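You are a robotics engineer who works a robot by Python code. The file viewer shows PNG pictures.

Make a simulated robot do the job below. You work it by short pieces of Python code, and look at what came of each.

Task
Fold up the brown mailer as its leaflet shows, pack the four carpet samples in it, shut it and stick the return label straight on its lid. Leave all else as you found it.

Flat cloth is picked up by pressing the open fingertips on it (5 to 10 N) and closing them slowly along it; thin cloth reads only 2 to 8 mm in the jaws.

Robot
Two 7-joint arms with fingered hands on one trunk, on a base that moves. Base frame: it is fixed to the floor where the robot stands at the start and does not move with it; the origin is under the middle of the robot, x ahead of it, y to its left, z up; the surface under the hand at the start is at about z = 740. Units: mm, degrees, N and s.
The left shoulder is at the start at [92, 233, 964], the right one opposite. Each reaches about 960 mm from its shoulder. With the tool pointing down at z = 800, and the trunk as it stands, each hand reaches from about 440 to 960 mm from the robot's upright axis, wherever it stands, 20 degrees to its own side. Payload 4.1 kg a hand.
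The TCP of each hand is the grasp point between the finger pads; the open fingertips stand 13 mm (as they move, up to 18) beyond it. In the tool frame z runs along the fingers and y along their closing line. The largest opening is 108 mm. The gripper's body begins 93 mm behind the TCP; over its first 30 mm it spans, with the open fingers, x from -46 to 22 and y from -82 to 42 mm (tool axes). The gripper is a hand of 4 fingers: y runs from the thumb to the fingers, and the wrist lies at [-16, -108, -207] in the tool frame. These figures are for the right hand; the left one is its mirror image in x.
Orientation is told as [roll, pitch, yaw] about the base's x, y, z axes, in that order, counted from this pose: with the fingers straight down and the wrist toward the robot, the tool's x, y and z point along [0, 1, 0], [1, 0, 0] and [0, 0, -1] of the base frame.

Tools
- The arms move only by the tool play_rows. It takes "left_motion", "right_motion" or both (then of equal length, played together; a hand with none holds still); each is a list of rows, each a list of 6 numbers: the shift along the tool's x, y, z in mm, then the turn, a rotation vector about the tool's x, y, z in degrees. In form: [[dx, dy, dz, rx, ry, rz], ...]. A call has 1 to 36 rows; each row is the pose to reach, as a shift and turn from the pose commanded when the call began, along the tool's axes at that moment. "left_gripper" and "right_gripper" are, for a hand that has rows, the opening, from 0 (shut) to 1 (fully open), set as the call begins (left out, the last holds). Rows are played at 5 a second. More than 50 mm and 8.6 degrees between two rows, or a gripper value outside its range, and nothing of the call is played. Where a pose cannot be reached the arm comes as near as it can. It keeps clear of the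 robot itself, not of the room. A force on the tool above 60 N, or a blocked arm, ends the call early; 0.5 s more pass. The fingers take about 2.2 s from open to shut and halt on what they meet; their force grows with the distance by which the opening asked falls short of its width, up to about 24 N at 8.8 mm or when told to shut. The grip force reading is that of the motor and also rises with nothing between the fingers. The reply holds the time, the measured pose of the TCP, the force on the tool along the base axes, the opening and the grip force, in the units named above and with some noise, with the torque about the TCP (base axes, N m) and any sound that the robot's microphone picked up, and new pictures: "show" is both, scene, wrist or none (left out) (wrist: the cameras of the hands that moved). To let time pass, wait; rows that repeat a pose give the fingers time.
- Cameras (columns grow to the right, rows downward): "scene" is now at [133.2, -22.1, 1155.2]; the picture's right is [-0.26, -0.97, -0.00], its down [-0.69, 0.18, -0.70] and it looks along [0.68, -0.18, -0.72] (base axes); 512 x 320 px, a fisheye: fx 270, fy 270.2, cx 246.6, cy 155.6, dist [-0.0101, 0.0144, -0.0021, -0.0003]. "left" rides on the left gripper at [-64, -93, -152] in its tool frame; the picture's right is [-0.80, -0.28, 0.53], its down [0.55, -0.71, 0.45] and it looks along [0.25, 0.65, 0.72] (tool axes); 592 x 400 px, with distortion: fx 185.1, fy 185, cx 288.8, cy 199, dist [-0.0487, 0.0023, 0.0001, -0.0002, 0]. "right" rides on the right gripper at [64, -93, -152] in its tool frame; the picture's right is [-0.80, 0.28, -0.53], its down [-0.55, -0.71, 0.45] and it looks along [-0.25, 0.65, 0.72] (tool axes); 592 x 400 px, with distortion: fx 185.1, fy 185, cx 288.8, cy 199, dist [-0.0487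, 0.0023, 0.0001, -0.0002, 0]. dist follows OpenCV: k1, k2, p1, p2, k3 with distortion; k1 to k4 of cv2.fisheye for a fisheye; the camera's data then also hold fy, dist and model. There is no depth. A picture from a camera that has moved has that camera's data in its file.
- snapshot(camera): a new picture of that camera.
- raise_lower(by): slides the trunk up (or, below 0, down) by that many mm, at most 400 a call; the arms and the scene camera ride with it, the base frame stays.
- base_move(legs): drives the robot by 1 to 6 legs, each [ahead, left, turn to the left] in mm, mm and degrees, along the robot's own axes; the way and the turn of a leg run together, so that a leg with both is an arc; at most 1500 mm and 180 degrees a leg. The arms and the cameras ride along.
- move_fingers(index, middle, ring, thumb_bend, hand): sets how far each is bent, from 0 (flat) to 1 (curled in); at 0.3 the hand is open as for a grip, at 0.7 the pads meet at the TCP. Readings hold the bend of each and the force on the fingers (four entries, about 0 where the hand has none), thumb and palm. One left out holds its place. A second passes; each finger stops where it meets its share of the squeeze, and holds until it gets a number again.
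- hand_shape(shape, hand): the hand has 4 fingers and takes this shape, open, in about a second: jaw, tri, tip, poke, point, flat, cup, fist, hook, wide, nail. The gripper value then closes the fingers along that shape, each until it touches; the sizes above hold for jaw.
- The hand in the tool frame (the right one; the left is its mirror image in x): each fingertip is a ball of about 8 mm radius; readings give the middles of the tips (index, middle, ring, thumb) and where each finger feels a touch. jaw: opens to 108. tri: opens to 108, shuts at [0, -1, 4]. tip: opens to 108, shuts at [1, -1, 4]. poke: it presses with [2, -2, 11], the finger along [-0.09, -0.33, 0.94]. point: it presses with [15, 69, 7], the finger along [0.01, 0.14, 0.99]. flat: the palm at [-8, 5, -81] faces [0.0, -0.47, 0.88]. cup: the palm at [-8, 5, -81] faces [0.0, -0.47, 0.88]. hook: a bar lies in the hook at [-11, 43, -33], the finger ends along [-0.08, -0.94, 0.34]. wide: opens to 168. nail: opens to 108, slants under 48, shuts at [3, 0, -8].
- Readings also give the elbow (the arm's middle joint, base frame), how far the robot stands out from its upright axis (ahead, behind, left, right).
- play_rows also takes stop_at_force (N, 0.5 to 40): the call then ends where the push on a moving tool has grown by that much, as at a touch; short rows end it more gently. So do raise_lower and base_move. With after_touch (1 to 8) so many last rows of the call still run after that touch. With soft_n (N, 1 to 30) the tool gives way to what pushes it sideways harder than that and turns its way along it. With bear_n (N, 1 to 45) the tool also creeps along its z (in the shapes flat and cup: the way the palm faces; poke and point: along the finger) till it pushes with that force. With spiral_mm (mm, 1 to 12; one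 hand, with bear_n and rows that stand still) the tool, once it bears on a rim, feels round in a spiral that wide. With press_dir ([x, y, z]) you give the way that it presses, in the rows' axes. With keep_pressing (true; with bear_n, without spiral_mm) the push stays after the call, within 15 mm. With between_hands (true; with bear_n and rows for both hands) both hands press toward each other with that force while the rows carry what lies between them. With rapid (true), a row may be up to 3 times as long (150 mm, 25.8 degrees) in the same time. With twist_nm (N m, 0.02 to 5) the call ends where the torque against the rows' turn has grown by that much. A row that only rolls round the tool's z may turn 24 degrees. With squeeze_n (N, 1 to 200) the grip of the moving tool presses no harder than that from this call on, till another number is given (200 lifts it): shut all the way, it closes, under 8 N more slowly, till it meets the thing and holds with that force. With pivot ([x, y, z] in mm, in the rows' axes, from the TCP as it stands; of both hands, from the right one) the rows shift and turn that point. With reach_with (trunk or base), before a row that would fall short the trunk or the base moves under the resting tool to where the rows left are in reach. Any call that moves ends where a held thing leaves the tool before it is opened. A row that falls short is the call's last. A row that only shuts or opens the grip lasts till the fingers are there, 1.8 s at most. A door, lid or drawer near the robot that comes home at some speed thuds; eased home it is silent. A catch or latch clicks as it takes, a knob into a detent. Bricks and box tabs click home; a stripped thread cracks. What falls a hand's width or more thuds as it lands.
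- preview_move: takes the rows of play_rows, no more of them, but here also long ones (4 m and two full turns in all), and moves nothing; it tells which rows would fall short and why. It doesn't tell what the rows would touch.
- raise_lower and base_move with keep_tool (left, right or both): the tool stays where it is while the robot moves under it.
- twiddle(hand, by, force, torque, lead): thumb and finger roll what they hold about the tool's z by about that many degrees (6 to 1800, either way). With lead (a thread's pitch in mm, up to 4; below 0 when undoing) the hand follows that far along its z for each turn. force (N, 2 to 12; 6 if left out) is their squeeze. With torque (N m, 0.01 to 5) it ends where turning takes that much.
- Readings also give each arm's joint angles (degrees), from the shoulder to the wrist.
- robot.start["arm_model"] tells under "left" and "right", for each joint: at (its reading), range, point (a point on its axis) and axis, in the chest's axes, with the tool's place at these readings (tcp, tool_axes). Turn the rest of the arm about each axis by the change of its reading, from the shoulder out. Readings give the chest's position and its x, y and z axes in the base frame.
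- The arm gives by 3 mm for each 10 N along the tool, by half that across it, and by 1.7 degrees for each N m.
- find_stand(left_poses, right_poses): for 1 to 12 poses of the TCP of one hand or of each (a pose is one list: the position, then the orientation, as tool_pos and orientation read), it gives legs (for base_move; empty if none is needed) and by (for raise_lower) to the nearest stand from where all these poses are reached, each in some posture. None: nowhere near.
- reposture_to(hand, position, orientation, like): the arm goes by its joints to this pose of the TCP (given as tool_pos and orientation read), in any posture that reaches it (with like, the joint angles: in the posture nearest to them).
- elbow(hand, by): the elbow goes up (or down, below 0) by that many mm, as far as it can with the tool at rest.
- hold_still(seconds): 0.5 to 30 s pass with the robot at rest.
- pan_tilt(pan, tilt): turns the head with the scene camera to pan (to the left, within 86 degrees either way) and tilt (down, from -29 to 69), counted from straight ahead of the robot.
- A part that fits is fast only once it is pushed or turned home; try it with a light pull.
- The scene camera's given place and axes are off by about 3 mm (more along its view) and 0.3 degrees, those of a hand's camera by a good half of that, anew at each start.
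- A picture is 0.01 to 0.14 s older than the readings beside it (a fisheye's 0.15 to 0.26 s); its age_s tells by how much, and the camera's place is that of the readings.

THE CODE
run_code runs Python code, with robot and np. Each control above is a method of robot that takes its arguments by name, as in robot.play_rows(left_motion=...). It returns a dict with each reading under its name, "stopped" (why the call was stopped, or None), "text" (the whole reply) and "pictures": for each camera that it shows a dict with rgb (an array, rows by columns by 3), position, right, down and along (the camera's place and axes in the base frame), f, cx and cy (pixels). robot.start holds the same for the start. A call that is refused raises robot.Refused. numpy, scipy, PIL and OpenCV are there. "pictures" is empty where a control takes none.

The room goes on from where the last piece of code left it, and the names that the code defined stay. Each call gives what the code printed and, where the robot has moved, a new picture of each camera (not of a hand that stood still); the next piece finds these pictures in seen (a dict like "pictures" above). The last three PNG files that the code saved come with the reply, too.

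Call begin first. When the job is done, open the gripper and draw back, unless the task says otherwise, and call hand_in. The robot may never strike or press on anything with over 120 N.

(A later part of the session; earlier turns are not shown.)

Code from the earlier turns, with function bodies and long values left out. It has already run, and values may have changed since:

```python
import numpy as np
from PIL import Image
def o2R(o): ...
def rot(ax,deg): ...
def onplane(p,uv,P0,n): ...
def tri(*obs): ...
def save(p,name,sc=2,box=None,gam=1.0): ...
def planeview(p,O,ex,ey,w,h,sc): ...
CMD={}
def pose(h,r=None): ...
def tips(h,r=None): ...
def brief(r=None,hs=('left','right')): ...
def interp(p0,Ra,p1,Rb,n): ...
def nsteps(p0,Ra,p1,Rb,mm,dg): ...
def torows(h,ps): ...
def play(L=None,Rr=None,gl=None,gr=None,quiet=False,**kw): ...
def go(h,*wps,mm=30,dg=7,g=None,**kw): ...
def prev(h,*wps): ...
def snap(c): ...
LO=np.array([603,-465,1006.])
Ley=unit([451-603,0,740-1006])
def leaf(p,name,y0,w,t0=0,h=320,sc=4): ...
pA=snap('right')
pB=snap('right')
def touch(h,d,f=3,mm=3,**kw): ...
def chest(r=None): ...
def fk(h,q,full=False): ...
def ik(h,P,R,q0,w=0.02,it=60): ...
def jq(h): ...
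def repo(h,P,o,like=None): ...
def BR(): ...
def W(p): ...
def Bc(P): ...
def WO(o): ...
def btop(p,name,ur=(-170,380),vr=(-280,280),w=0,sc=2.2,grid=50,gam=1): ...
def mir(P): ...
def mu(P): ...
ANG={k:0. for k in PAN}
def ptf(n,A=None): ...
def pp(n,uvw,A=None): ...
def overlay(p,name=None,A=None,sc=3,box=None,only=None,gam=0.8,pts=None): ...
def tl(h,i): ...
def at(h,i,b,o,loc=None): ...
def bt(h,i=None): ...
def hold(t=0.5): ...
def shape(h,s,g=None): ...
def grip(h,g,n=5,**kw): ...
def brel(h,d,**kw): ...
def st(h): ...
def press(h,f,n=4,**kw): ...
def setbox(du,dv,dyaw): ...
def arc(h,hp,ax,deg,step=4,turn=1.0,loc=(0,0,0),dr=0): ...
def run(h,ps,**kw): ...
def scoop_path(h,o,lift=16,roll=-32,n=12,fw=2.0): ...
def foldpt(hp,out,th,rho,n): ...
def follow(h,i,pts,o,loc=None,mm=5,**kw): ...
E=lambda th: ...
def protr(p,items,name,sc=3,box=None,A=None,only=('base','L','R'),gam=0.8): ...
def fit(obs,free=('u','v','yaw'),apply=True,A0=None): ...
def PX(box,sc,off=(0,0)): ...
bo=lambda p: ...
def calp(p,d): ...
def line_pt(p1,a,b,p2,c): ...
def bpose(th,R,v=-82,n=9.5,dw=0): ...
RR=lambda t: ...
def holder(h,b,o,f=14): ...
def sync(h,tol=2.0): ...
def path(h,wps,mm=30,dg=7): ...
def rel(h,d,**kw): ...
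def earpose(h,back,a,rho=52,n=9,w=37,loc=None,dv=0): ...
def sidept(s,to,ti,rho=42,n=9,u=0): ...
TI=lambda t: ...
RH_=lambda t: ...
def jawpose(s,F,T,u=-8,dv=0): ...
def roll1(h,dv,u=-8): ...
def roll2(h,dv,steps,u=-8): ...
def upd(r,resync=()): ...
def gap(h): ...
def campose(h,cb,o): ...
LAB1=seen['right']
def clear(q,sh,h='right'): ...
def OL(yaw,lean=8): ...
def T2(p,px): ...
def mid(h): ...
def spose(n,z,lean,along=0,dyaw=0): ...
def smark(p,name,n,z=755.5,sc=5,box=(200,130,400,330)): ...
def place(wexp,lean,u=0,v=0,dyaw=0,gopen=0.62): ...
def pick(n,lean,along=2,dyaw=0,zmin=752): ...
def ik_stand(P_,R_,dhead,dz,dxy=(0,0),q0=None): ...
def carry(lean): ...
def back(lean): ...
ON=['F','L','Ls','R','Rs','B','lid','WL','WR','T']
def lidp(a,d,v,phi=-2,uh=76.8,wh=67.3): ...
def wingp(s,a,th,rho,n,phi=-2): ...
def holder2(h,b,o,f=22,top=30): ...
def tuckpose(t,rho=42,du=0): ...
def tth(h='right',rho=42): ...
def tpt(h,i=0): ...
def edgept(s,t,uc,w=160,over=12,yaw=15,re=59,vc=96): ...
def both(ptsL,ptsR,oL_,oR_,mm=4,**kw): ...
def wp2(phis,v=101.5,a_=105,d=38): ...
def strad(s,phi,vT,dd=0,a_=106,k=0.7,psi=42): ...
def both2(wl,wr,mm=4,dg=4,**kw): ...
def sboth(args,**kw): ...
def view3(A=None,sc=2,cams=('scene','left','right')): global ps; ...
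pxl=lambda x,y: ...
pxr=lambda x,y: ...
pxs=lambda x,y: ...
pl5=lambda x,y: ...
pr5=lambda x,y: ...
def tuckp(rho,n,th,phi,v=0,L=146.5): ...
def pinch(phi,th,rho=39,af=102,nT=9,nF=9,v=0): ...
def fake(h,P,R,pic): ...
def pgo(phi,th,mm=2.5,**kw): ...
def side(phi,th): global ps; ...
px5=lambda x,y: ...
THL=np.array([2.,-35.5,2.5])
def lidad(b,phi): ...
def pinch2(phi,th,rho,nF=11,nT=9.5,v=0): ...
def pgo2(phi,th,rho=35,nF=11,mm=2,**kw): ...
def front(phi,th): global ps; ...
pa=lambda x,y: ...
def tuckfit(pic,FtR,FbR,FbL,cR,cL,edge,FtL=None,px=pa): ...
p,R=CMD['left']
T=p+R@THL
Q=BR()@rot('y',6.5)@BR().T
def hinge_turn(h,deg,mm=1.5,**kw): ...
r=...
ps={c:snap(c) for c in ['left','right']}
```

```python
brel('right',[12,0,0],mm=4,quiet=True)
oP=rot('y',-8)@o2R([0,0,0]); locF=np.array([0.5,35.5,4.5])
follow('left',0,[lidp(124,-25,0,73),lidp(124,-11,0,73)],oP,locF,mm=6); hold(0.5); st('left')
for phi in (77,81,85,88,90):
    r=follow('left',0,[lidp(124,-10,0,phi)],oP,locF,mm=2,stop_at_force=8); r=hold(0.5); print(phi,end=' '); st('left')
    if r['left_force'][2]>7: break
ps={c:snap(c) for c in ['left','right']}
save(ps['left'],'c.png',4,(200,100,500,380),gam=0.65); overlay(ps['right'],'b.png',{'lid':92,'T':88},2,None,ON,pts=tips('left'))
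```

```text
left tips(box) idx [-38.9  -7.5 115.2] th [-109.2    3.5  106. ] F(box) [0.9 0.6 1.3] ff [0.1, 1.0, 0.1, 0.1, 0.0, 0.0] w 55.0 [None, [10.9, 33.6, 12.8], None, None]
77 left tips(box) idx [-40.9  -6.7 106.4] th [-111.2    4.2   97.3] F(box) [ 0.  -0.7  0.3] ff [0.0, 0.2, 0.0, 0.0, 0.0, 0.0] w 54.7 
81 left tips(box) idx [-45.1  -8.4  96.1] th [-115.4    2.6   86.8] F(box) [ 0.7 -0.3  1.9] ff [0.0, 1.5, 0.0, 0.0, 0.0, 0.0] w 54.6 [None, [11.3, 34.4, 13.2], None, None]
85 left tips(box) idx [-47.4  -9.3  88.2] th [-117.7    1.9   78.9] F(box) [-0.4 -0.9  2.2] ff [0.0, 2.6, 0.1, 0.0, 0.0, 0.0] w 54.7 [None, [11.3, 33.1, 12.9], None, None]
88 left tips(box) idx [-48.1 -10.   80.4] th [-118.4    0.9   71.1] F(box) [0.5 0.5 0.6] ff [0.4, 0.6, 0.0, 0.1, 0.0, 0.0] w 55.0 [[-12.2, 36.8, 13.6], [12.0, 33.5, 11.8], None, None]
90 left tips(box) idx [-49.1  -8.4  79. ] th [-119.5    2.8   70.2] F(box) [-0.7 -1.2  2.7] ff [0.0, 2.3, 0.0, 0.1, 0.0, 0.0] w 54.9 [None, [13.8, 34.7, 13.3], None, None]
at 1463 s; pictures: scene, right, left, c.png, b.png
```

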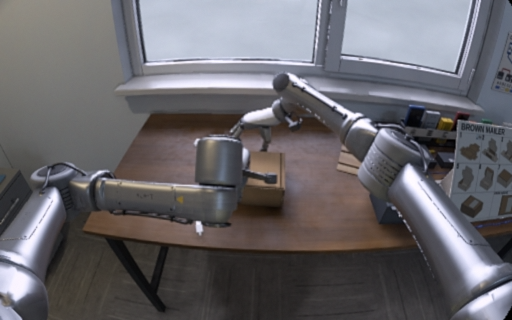

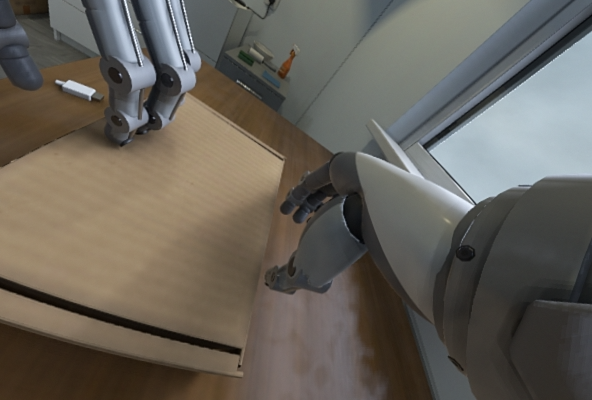

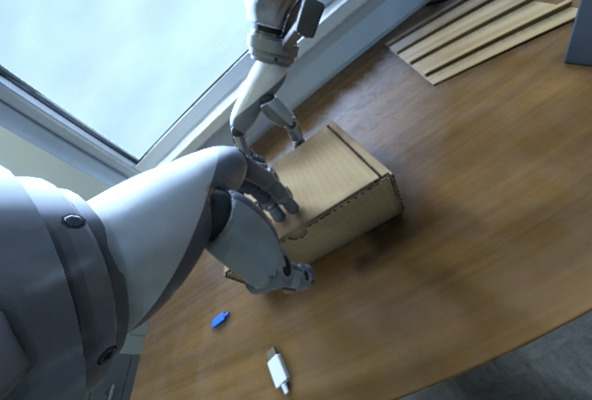

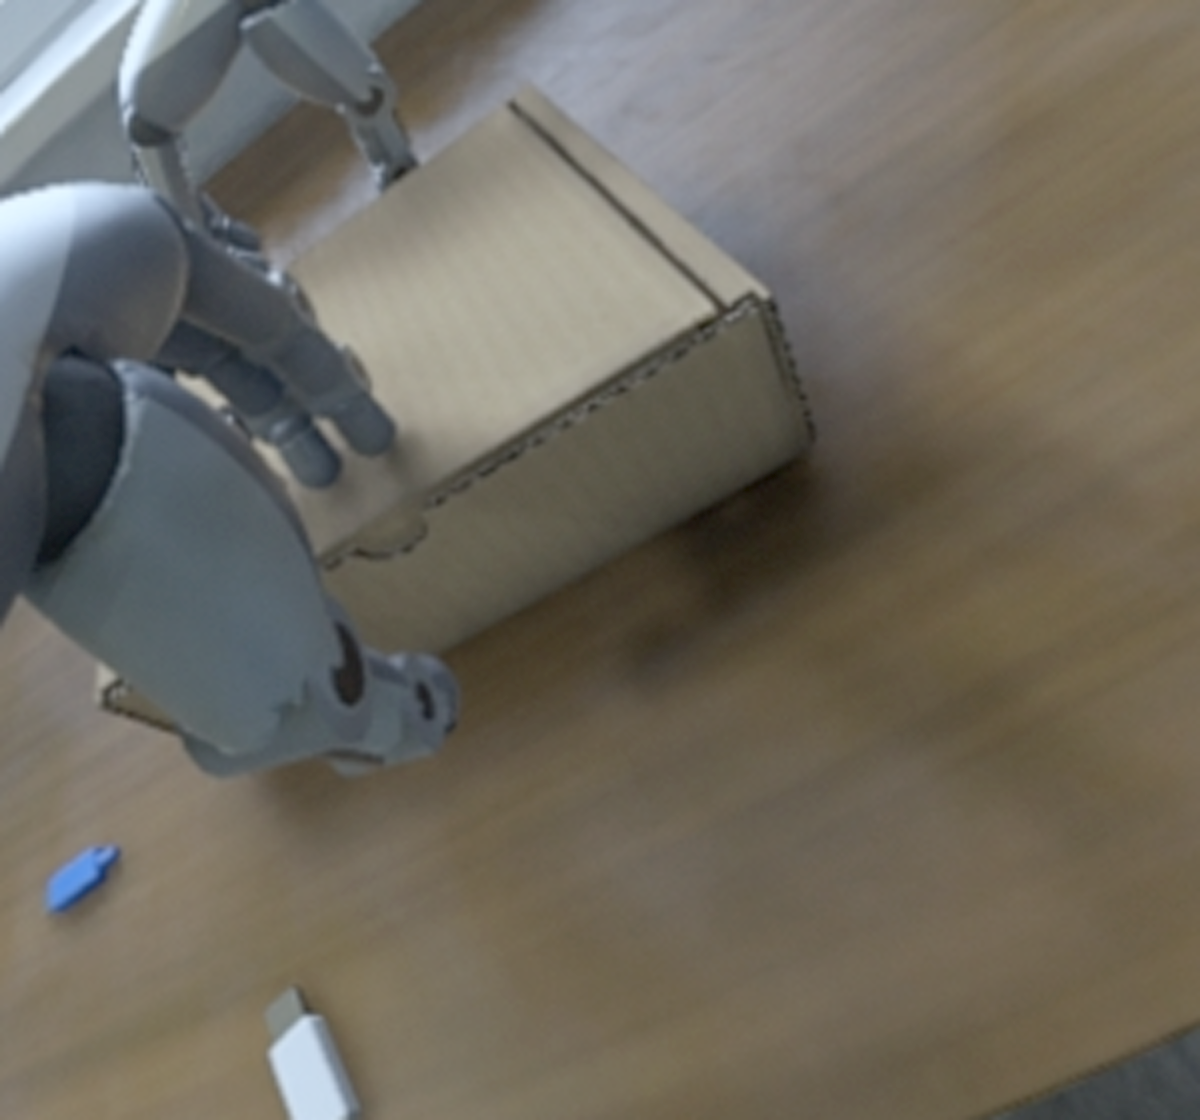

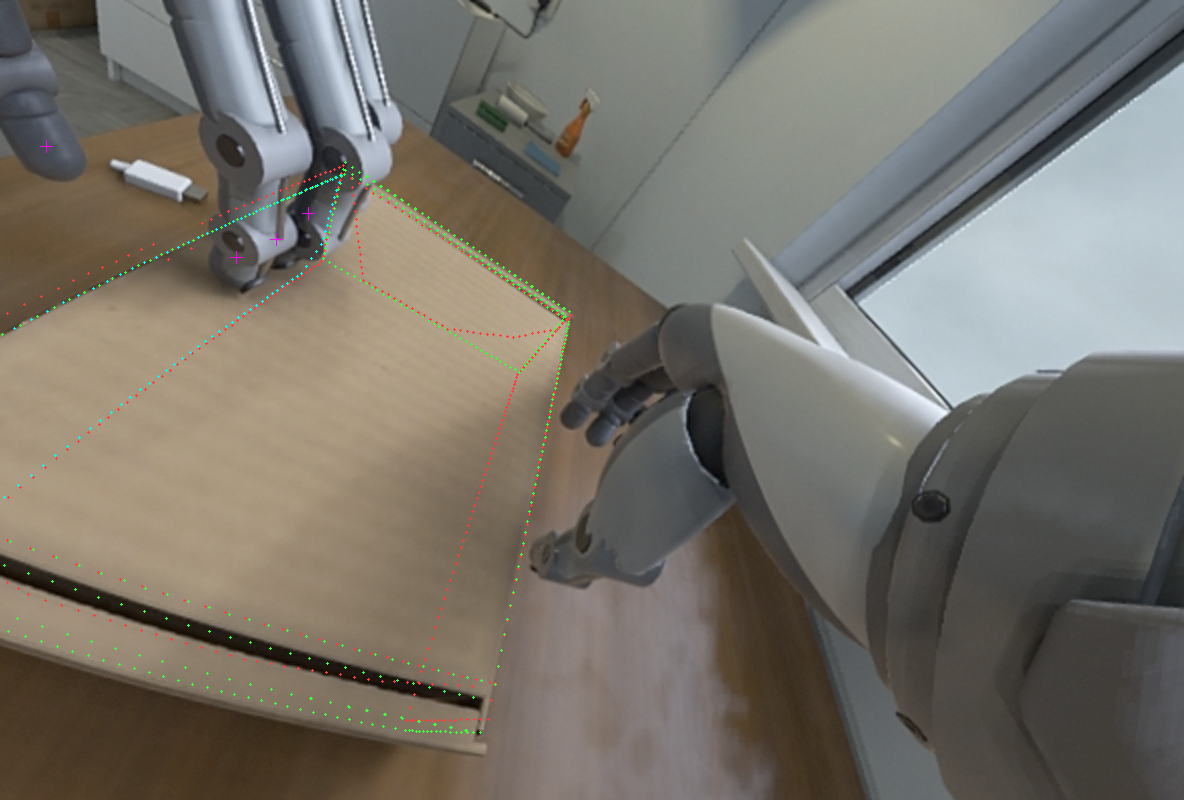

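```python
for i in range(6):
    r=brel('left',[0,0,-1.5],mm=0.75,quiet=True); r=hold(0.6); st('left')
    if r['left_force'][2]>6: break
ps={c:snap(c) for c in ['left','right']}
save(ps['left'],'c.png',6,(260,110,430,280),gam=0.65); save(ps['right'],'b.png',3,(0,50,330,400))
```

```text
left tips(box) idx [-49.9  -7.4  79. ] th [-120.3    3.6   70.1] F(box) [0.9 1.1 2.4] ff [0.0, 2.8, 0.1, 0.0, 0.0, 0.1] w 54.1 [None, [13.8, 34.0, 14.4], None, None]
left tips(box) idx [-49.   -8.8  75.7] th [-119.4    2.2   66.9] F(box) [-0.4  0.7  2.7] ff [0.0, 2.2, 0.0, 0.0, 0.0, 0.0] w 54.9 [None, [13.9, 33.6, 12.6], None, None]
left tips(box) idx [-49.9  -8.8  74.3] th [-120.3    2.2   65.5] F(box) [-0.8  0.2  0.4] ff [0.1, 1.4, 0.1, 0.0, 0.0, 0.0] w 54.5 [None, [13.8, 33.7, 13.2], None, None]
left tips(box) idx [-49.2  -7.8  71.5] th [-119.6    3.    62.6] F(box) [0.  0.  3.4] ff [0.0, 3.0, 0.1, 0.0, 0.1, 0.0] w 54.8 [None, [13.0, 34.2, 13.2], None, None]
left tips(box) idx [-49.   -8.3  72.5] th [-119.3    2.5   63.2] F(box) [0.6 1.  5.6] ff [0.1, 5.1, 0.0, 0.1, 0.0, 0.1] w 55.0 [None, [12.8, 34.0, 12.8], None, None]
left tips(box) idx [-48.6  -8.1  72.1] th [-118.9    2.8   62.7] F(box) [ 0.2 -0.5  8.1] ff [0.2, 7.6, 0.0, 0.0, 0.1, 0.0] w 55.1 [None, [13.5, 35.1, 13.3], None, None]
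at 1470 s; pictures: scene, left, c.png, b.png
```

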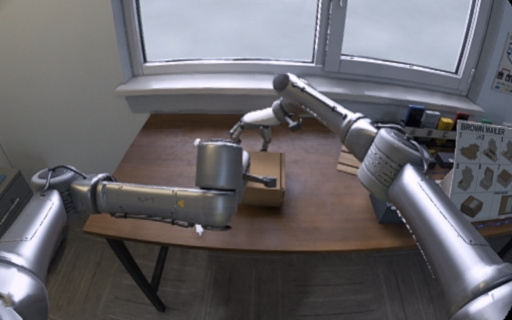

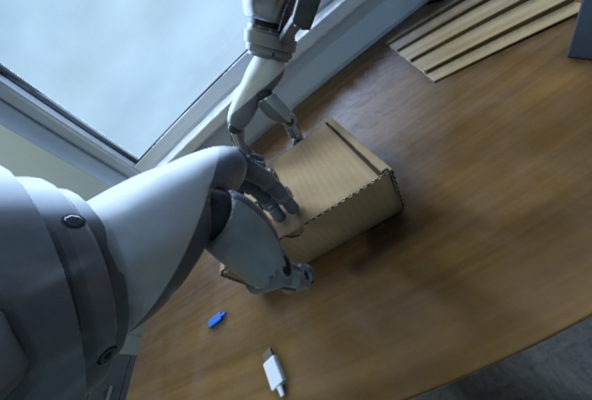

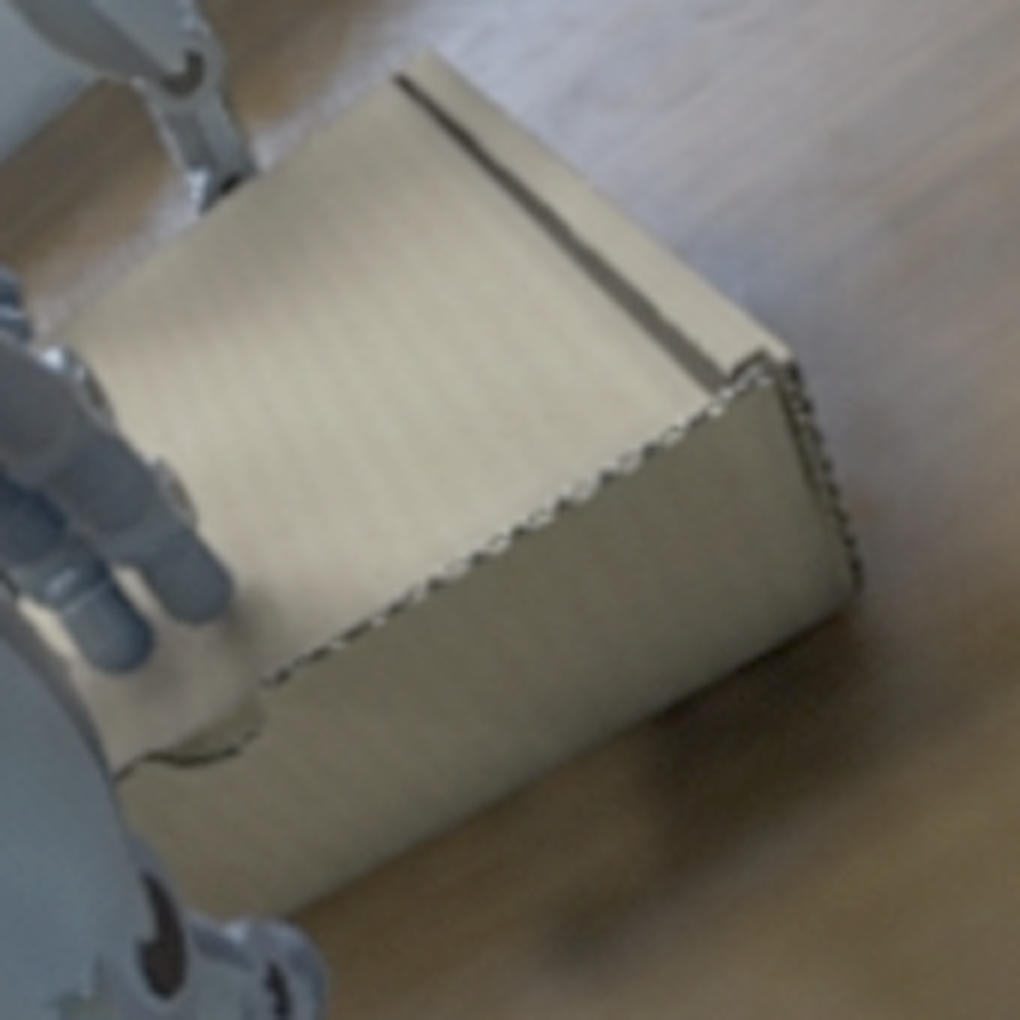

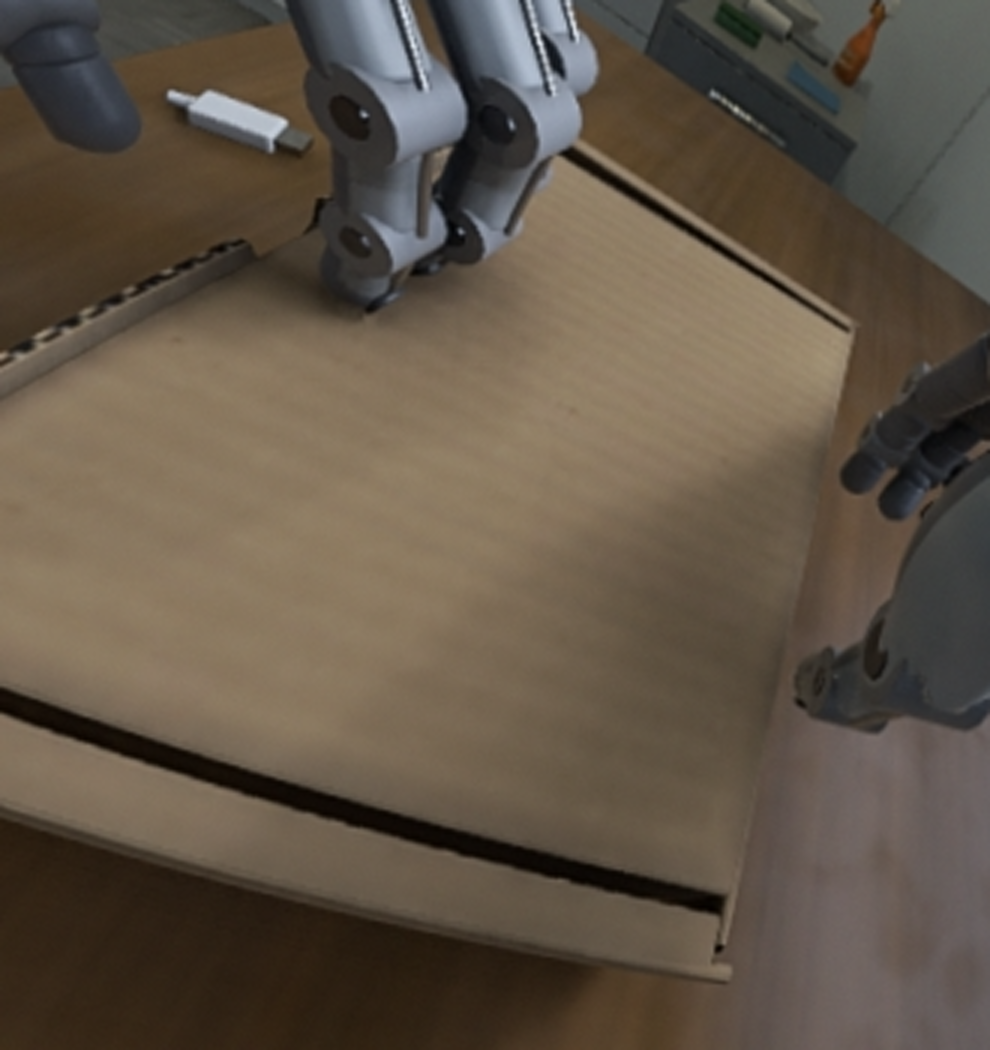

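```python
brel('left',[0,0,10],mm=2,quiet=True); hold(0.5); st('left')
brel('left',[0,0,60],mm=15,quiet=True)
p,R=CMD['right']
go('right',(p+BR()@[15,0,30],R),(p+BR()@[15,-20,90],R),mm=15,quiet=True)
o=rot('z',65)@rot('y',-10)@o2R([0,0,0]); P_,R_=campose('right',(-76,-268,230),o)
go('right',(P_+[20,0,50],R_),(P_,R_),mm=20,quiet=True); st('right'); print(jq('right'))
p,R=CMD['left']
go('left',(W([-30,190,190]),WO(rot('z',-50)@rot('y',-12)@o2R([0,0,0]))),mm=20,quiet=True); print(jq('left'))
hold(3)
ps={c:snap(c) for c in ['left','right','scene']}
ANG.update({'lid':92,'T':88,'WL':88,'WR':88})
save(ps['left'],'a.png',4,(280,0,560,280),gam=0.7); save(ps['right'],'b.png',7,(150,60,320,250),gam=0.7); overlay(ps['scene'],'c.png',None,7,(180,120,310,225),['F','L','Ls','R','Rs','B','lid'])
```

```text
left tips(box) idx [-48.3  -7.4  79.8] th [-118.7    3.4   71.1] F(box) [-0.1 -0.6  1.2] ff [0.0, 0.1, 0.0, 0.0, 0.0, 0.0] w 54.4 
t=1474.7 
  right [702.1, 120.7, 817.8] [-0.2, -10.2, 82.4] F [0.3, 0.4, -0.5] w 59.7 g 0.1 ff [0.1, 0.0, 0.0, 0.0, 0.1, 0.0]
   > right hand out of reach, approached as far as the arm can: row 3 (row 3: the arm is stretched; short by 9.0 mm and 0.0 degrees)
   > right joints allow a turn about the tool's z of: [0.0, 0.0]
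   > stops so far: 5
right tips(box) idx [  38.3 -151.6   96.4] th [  17.7 -223.4   85.7] F(box) [-0.4 -0.6 -0.6] ff [0.1, 0.0, 0.0, 0.0, 0.0, 0.0] w 59.7 
[ 53.4  42.4 -34.7  94.   80.3 -66.4 -17.5]
[ 62.1  76.1 -51.7 112.   94.6 -46.   -2. ]
at 1484 s; pictures: scene, right, left, a.png, b.png, c.png
```

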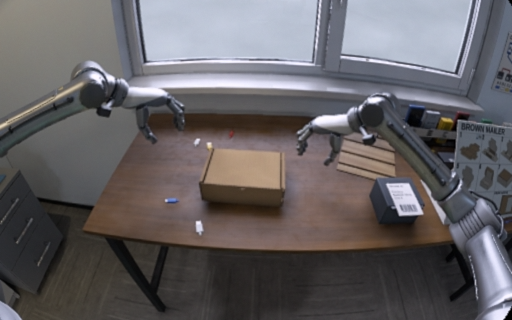

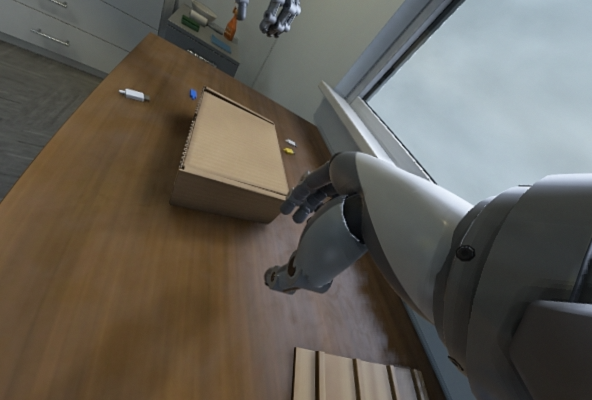

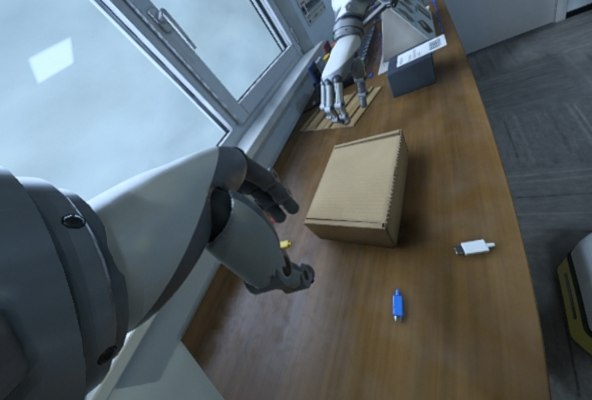

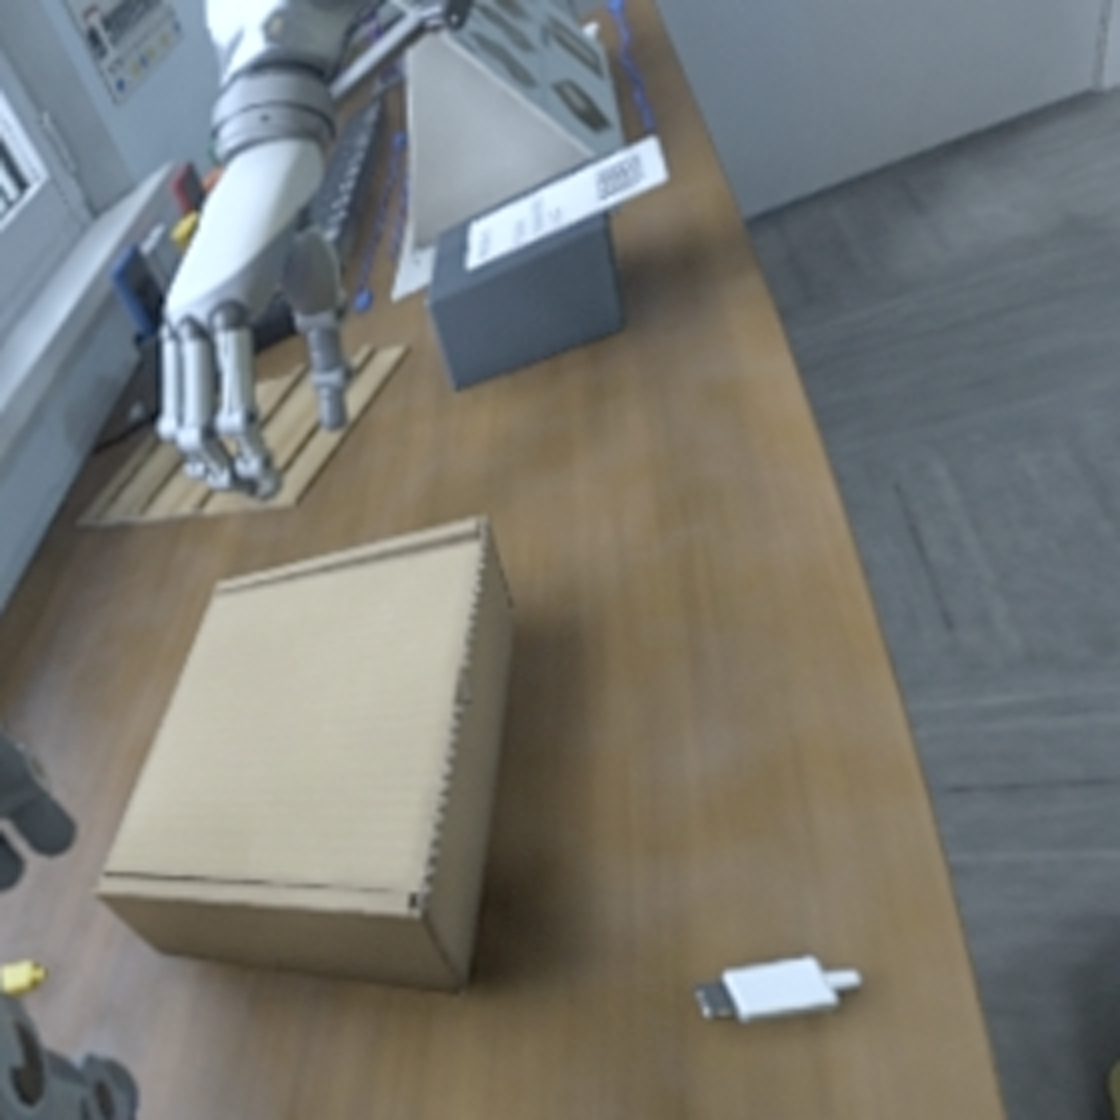

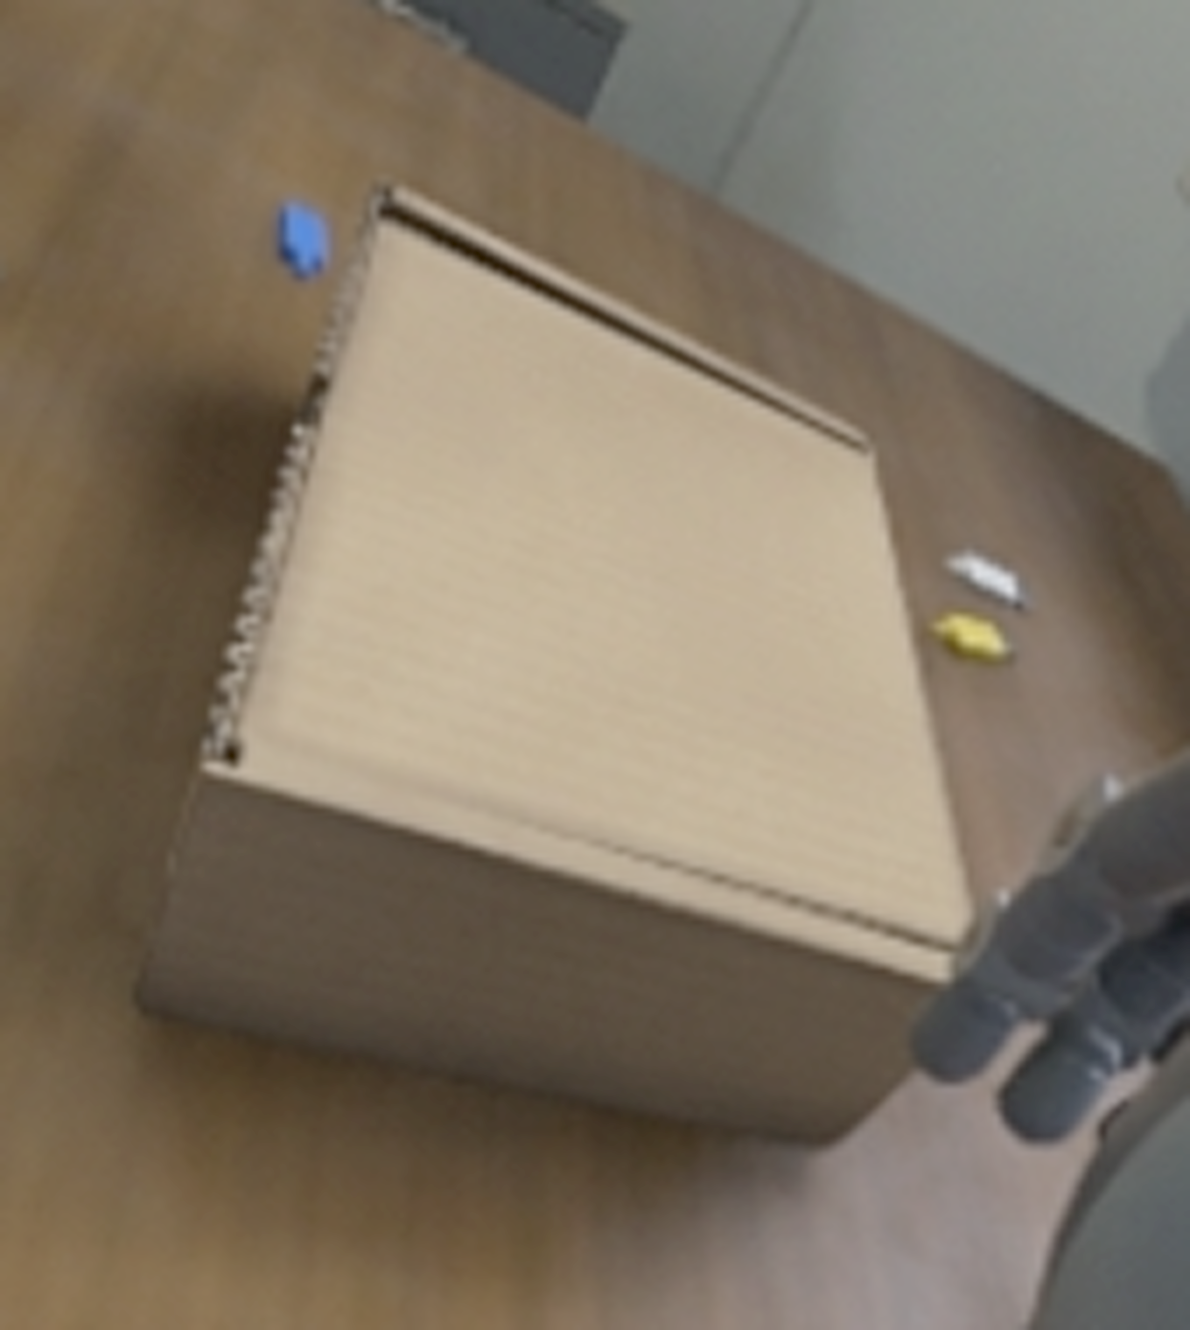

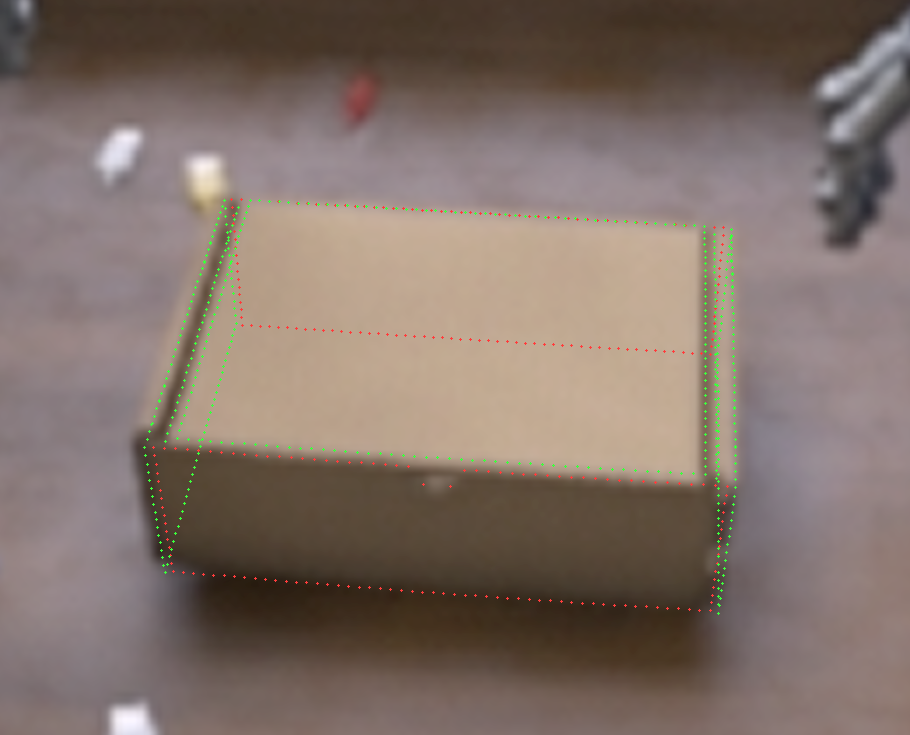

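```python
print(type(LAB1), LAB1['position'] if isinstance(LAB1,dict) and 'position' in LAB1 else list(LAB1))
L1=LAB1 if 'position' in LAB1 else LAB1['right']
save(L1,'a.png',2)
def RP(pitch,yaw=0,roll=0): return rot('z',yaw)@rot('y',-(90-pitch))@o2R([0,0,0])@rot('z',roll)
print(chest(), jq('right'))
for nm,P_,R_ in (('pre',[375,-303,820],RP(5)),('pick',[440,-303,820],RP(5)),('lift',[420,-303,880],RP(15)),('place',[545,105,850],RP(25))):
    q,e=ik('right',np.array(P_,float),R_,np.array([30,30,-30,110,0,0,0.])); P,T,pts,_=fk('right',q,True); print(nm,q,round(e,1),'elbow',pts[3],'wrist',pts[5])
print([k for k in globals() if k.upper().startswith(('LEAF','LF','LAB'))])
```

```text
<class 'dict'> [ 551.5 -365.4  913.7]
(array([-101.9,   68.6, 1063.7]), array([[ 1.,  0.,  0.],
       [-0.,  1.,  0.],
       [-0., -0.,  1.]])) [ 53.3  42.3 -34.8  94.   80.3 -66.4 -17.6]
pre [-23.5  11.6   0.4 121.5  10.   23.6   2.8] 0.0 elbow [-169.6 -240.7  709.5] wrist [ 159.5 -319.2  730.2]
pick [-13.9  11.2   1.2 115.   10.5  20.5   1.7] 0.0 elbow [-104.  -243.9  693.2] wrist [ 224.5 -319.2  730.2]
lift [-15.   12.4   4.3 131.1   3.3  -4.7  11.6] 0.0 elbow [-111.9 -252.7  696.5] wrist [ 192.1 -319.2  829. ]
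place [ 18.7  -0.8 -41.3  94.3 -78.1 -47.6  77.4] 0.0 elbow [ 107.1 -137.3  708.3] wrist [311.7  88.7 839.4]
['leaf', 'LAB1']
at 1484 s; pictures: a.png
```

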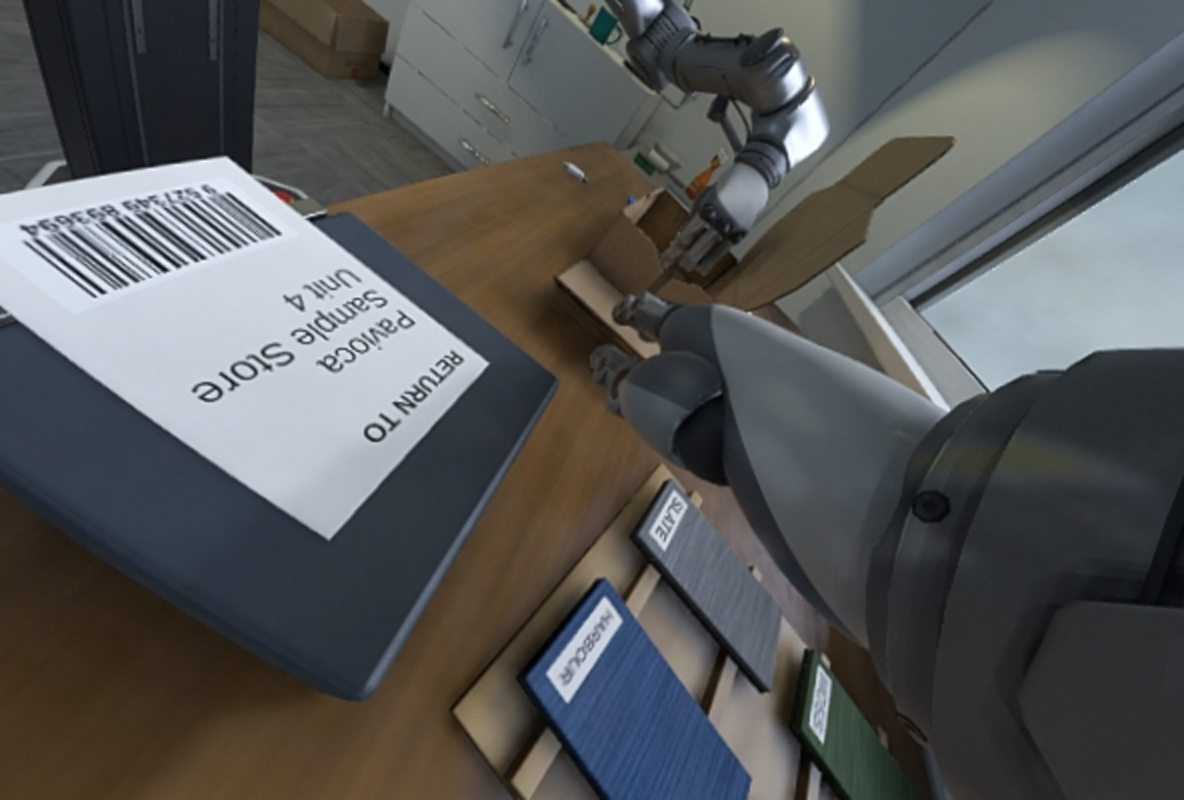

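```python
print(LO,Ley)
leaf(pA,'a.png',460,460,0,330,3); leaf(pB,'b.png',460,460,0,330,3)
```

```text
[ 603. -465. 1006.] [-0.5  0.  -0.9]
at 1484 s; pictures: a.png, b.png
```

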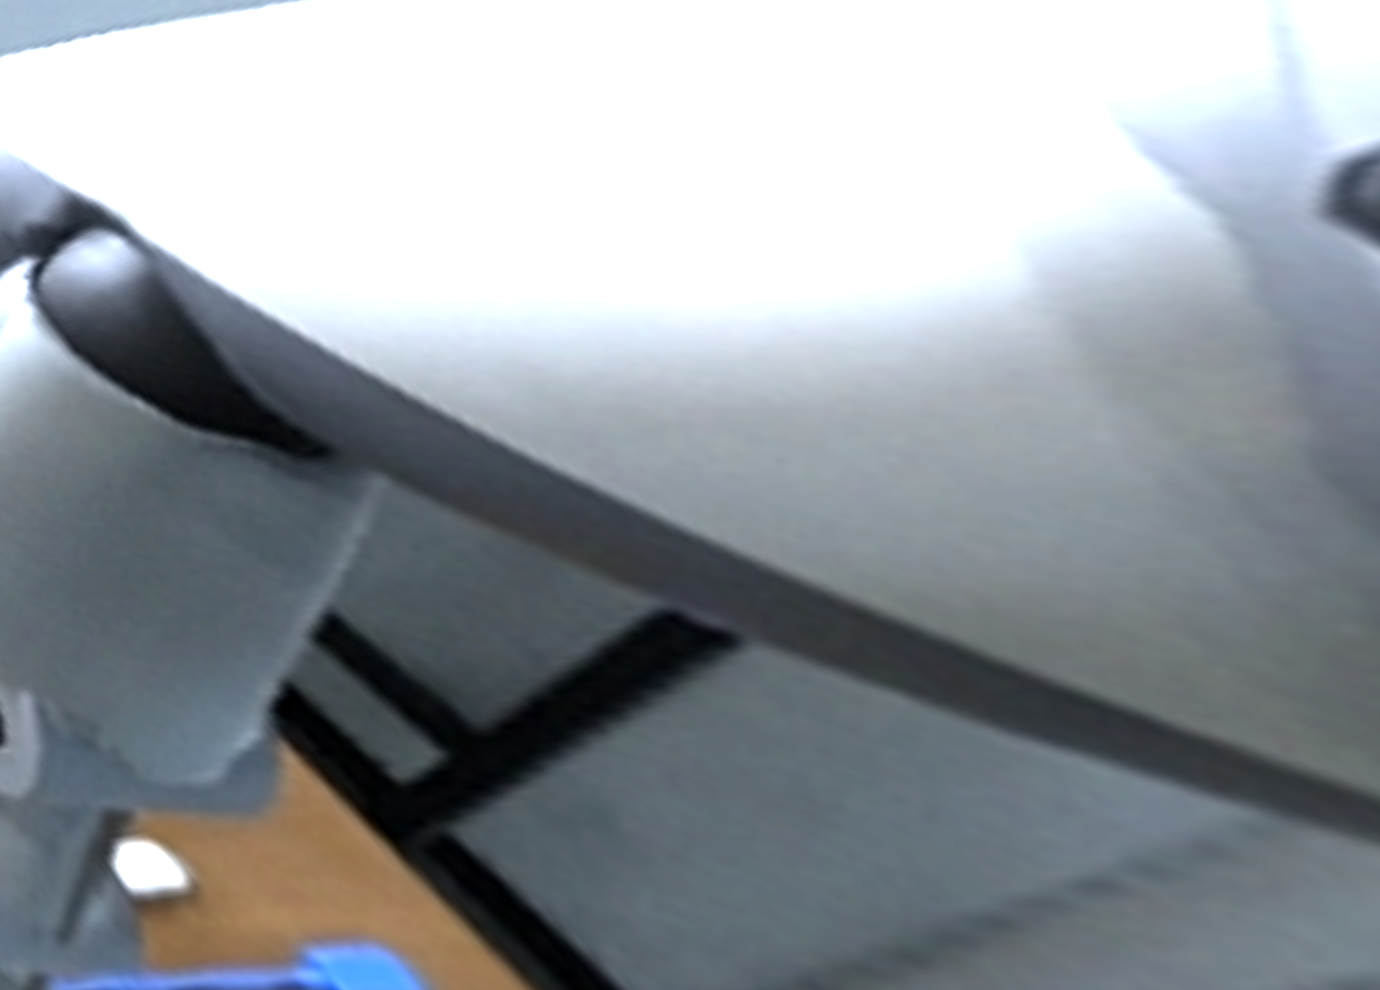

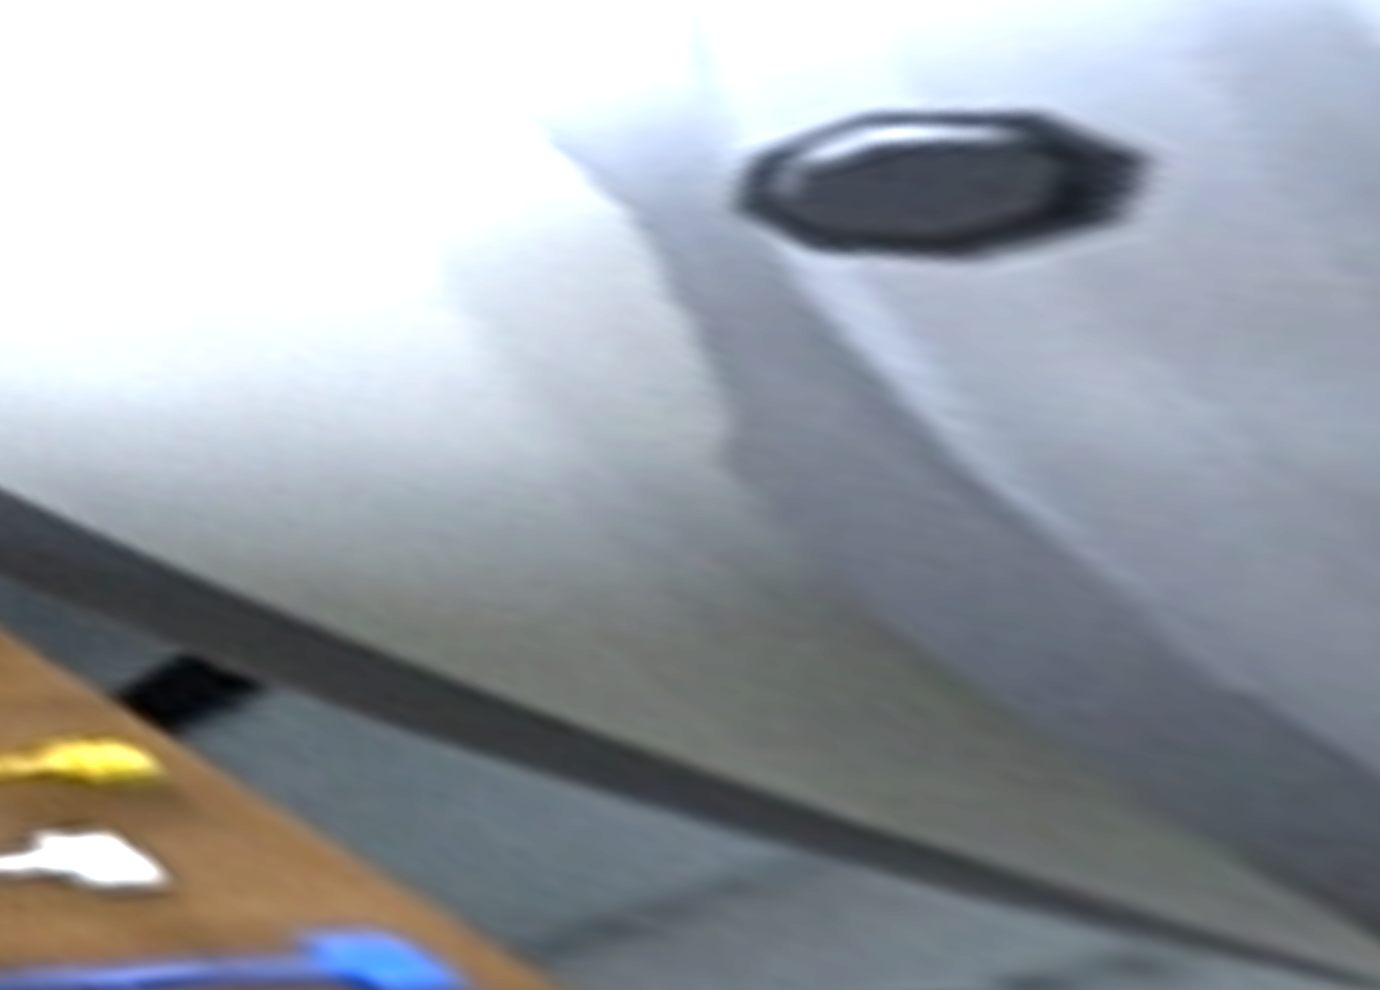

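```python
def leaf2(p,name,y0,w,t0,h,sc,gain=1.6):
    im=planeview(p,LO+[0,-y0,0]+Ley*t0,[0,-1,0],Ley,w,h,sc); im=np.clip(im*gain,0,255).astype(np.uint8); Image.fromarray(im).save(name)
leaf2(pA,'a.png',0,480,-20,340,2.6); leaf2(pB,'b.png',0,480,-20,340,2.6)
```

```text
at 1484 s; pictures: a.png, b.png
```

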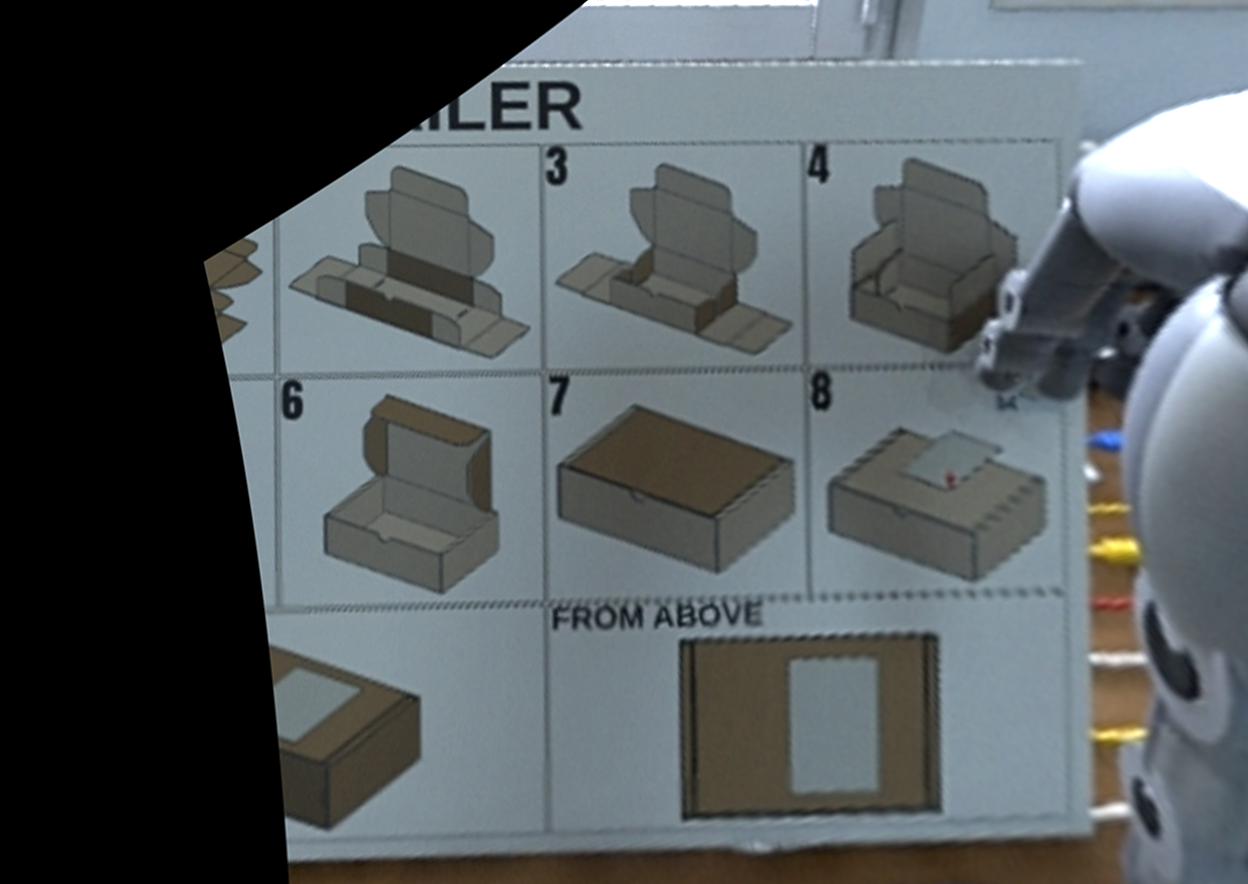

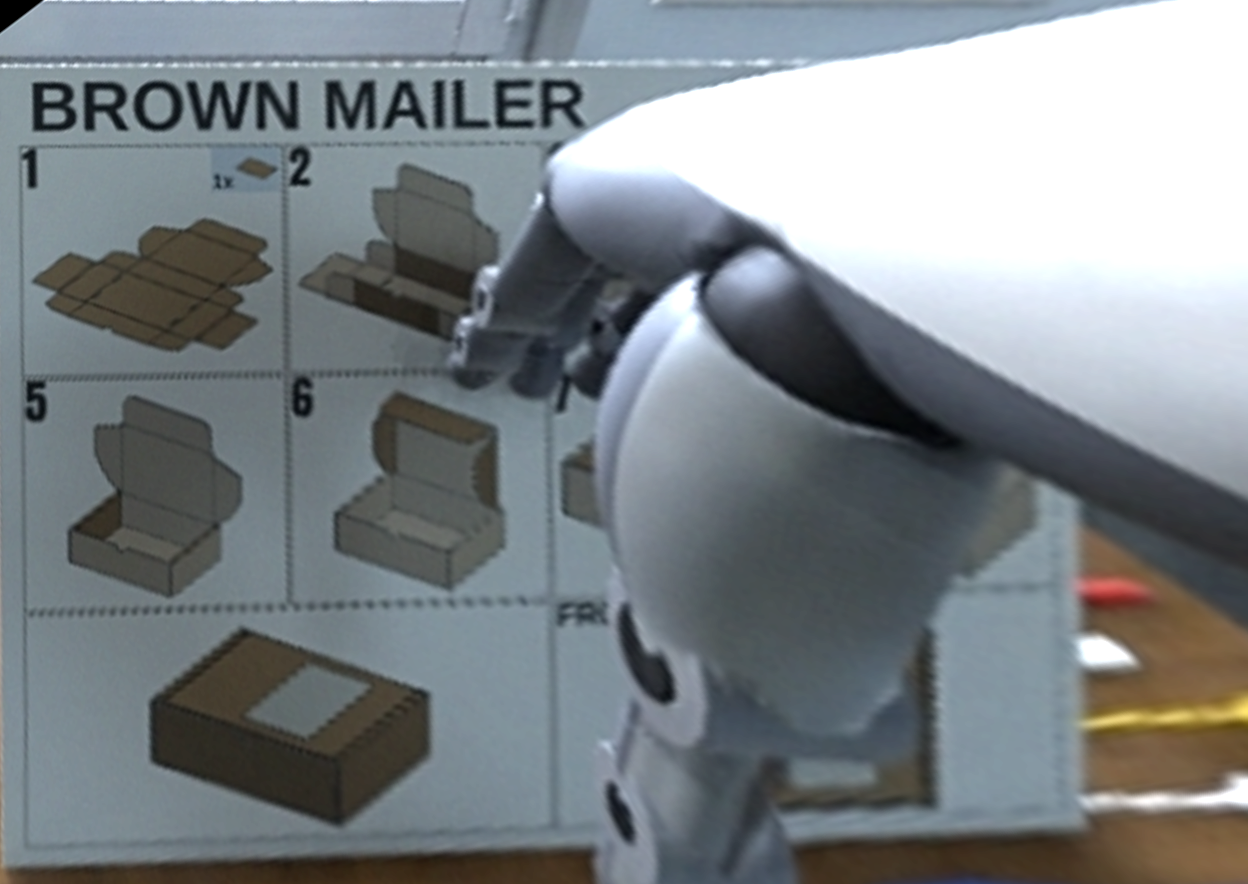

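```python
rel('right',[0,0,70],mm=20,quiet=True)
r=upd(robot.base_move(legs=[[-60,-60,0]]),('left','right')); print([l for l in r['text'].split('\n') if l.startswith(('robot','stands','trunk'))],r['stopped'])
print(pose('right')[0],jq('right'))
wps=[(np.array([470,-200,960.]),RP(65,25)),(np.array([400,-280,930.]),RP(30,0)),(np.array([370,-303,860.]),RP(8,0))]
prev('right',*wps)
```

```text
['trunk travel left (down, up): [-571.0, 369.0]', 'robot x, y, heading: [-171.6, 5.2, -0.2]', 'stands out: [784.0, 289.0, 635.0, 519.0]'] None
[ 554.7 -128.6  906.7] [ 58.6  44.2 -32.5  94.5  83.7 -71.1 -14.5]
every row is in reach
right fingertips at the last pose, as now bent (base frame): [[379.0, -294.0, 897.0], [378.0, -312.0, 896.0], [374.0, -329.0, 898.0], [367.0, -306.0, 823.0]]
at 1488 s; pictures: scene, right, left
```

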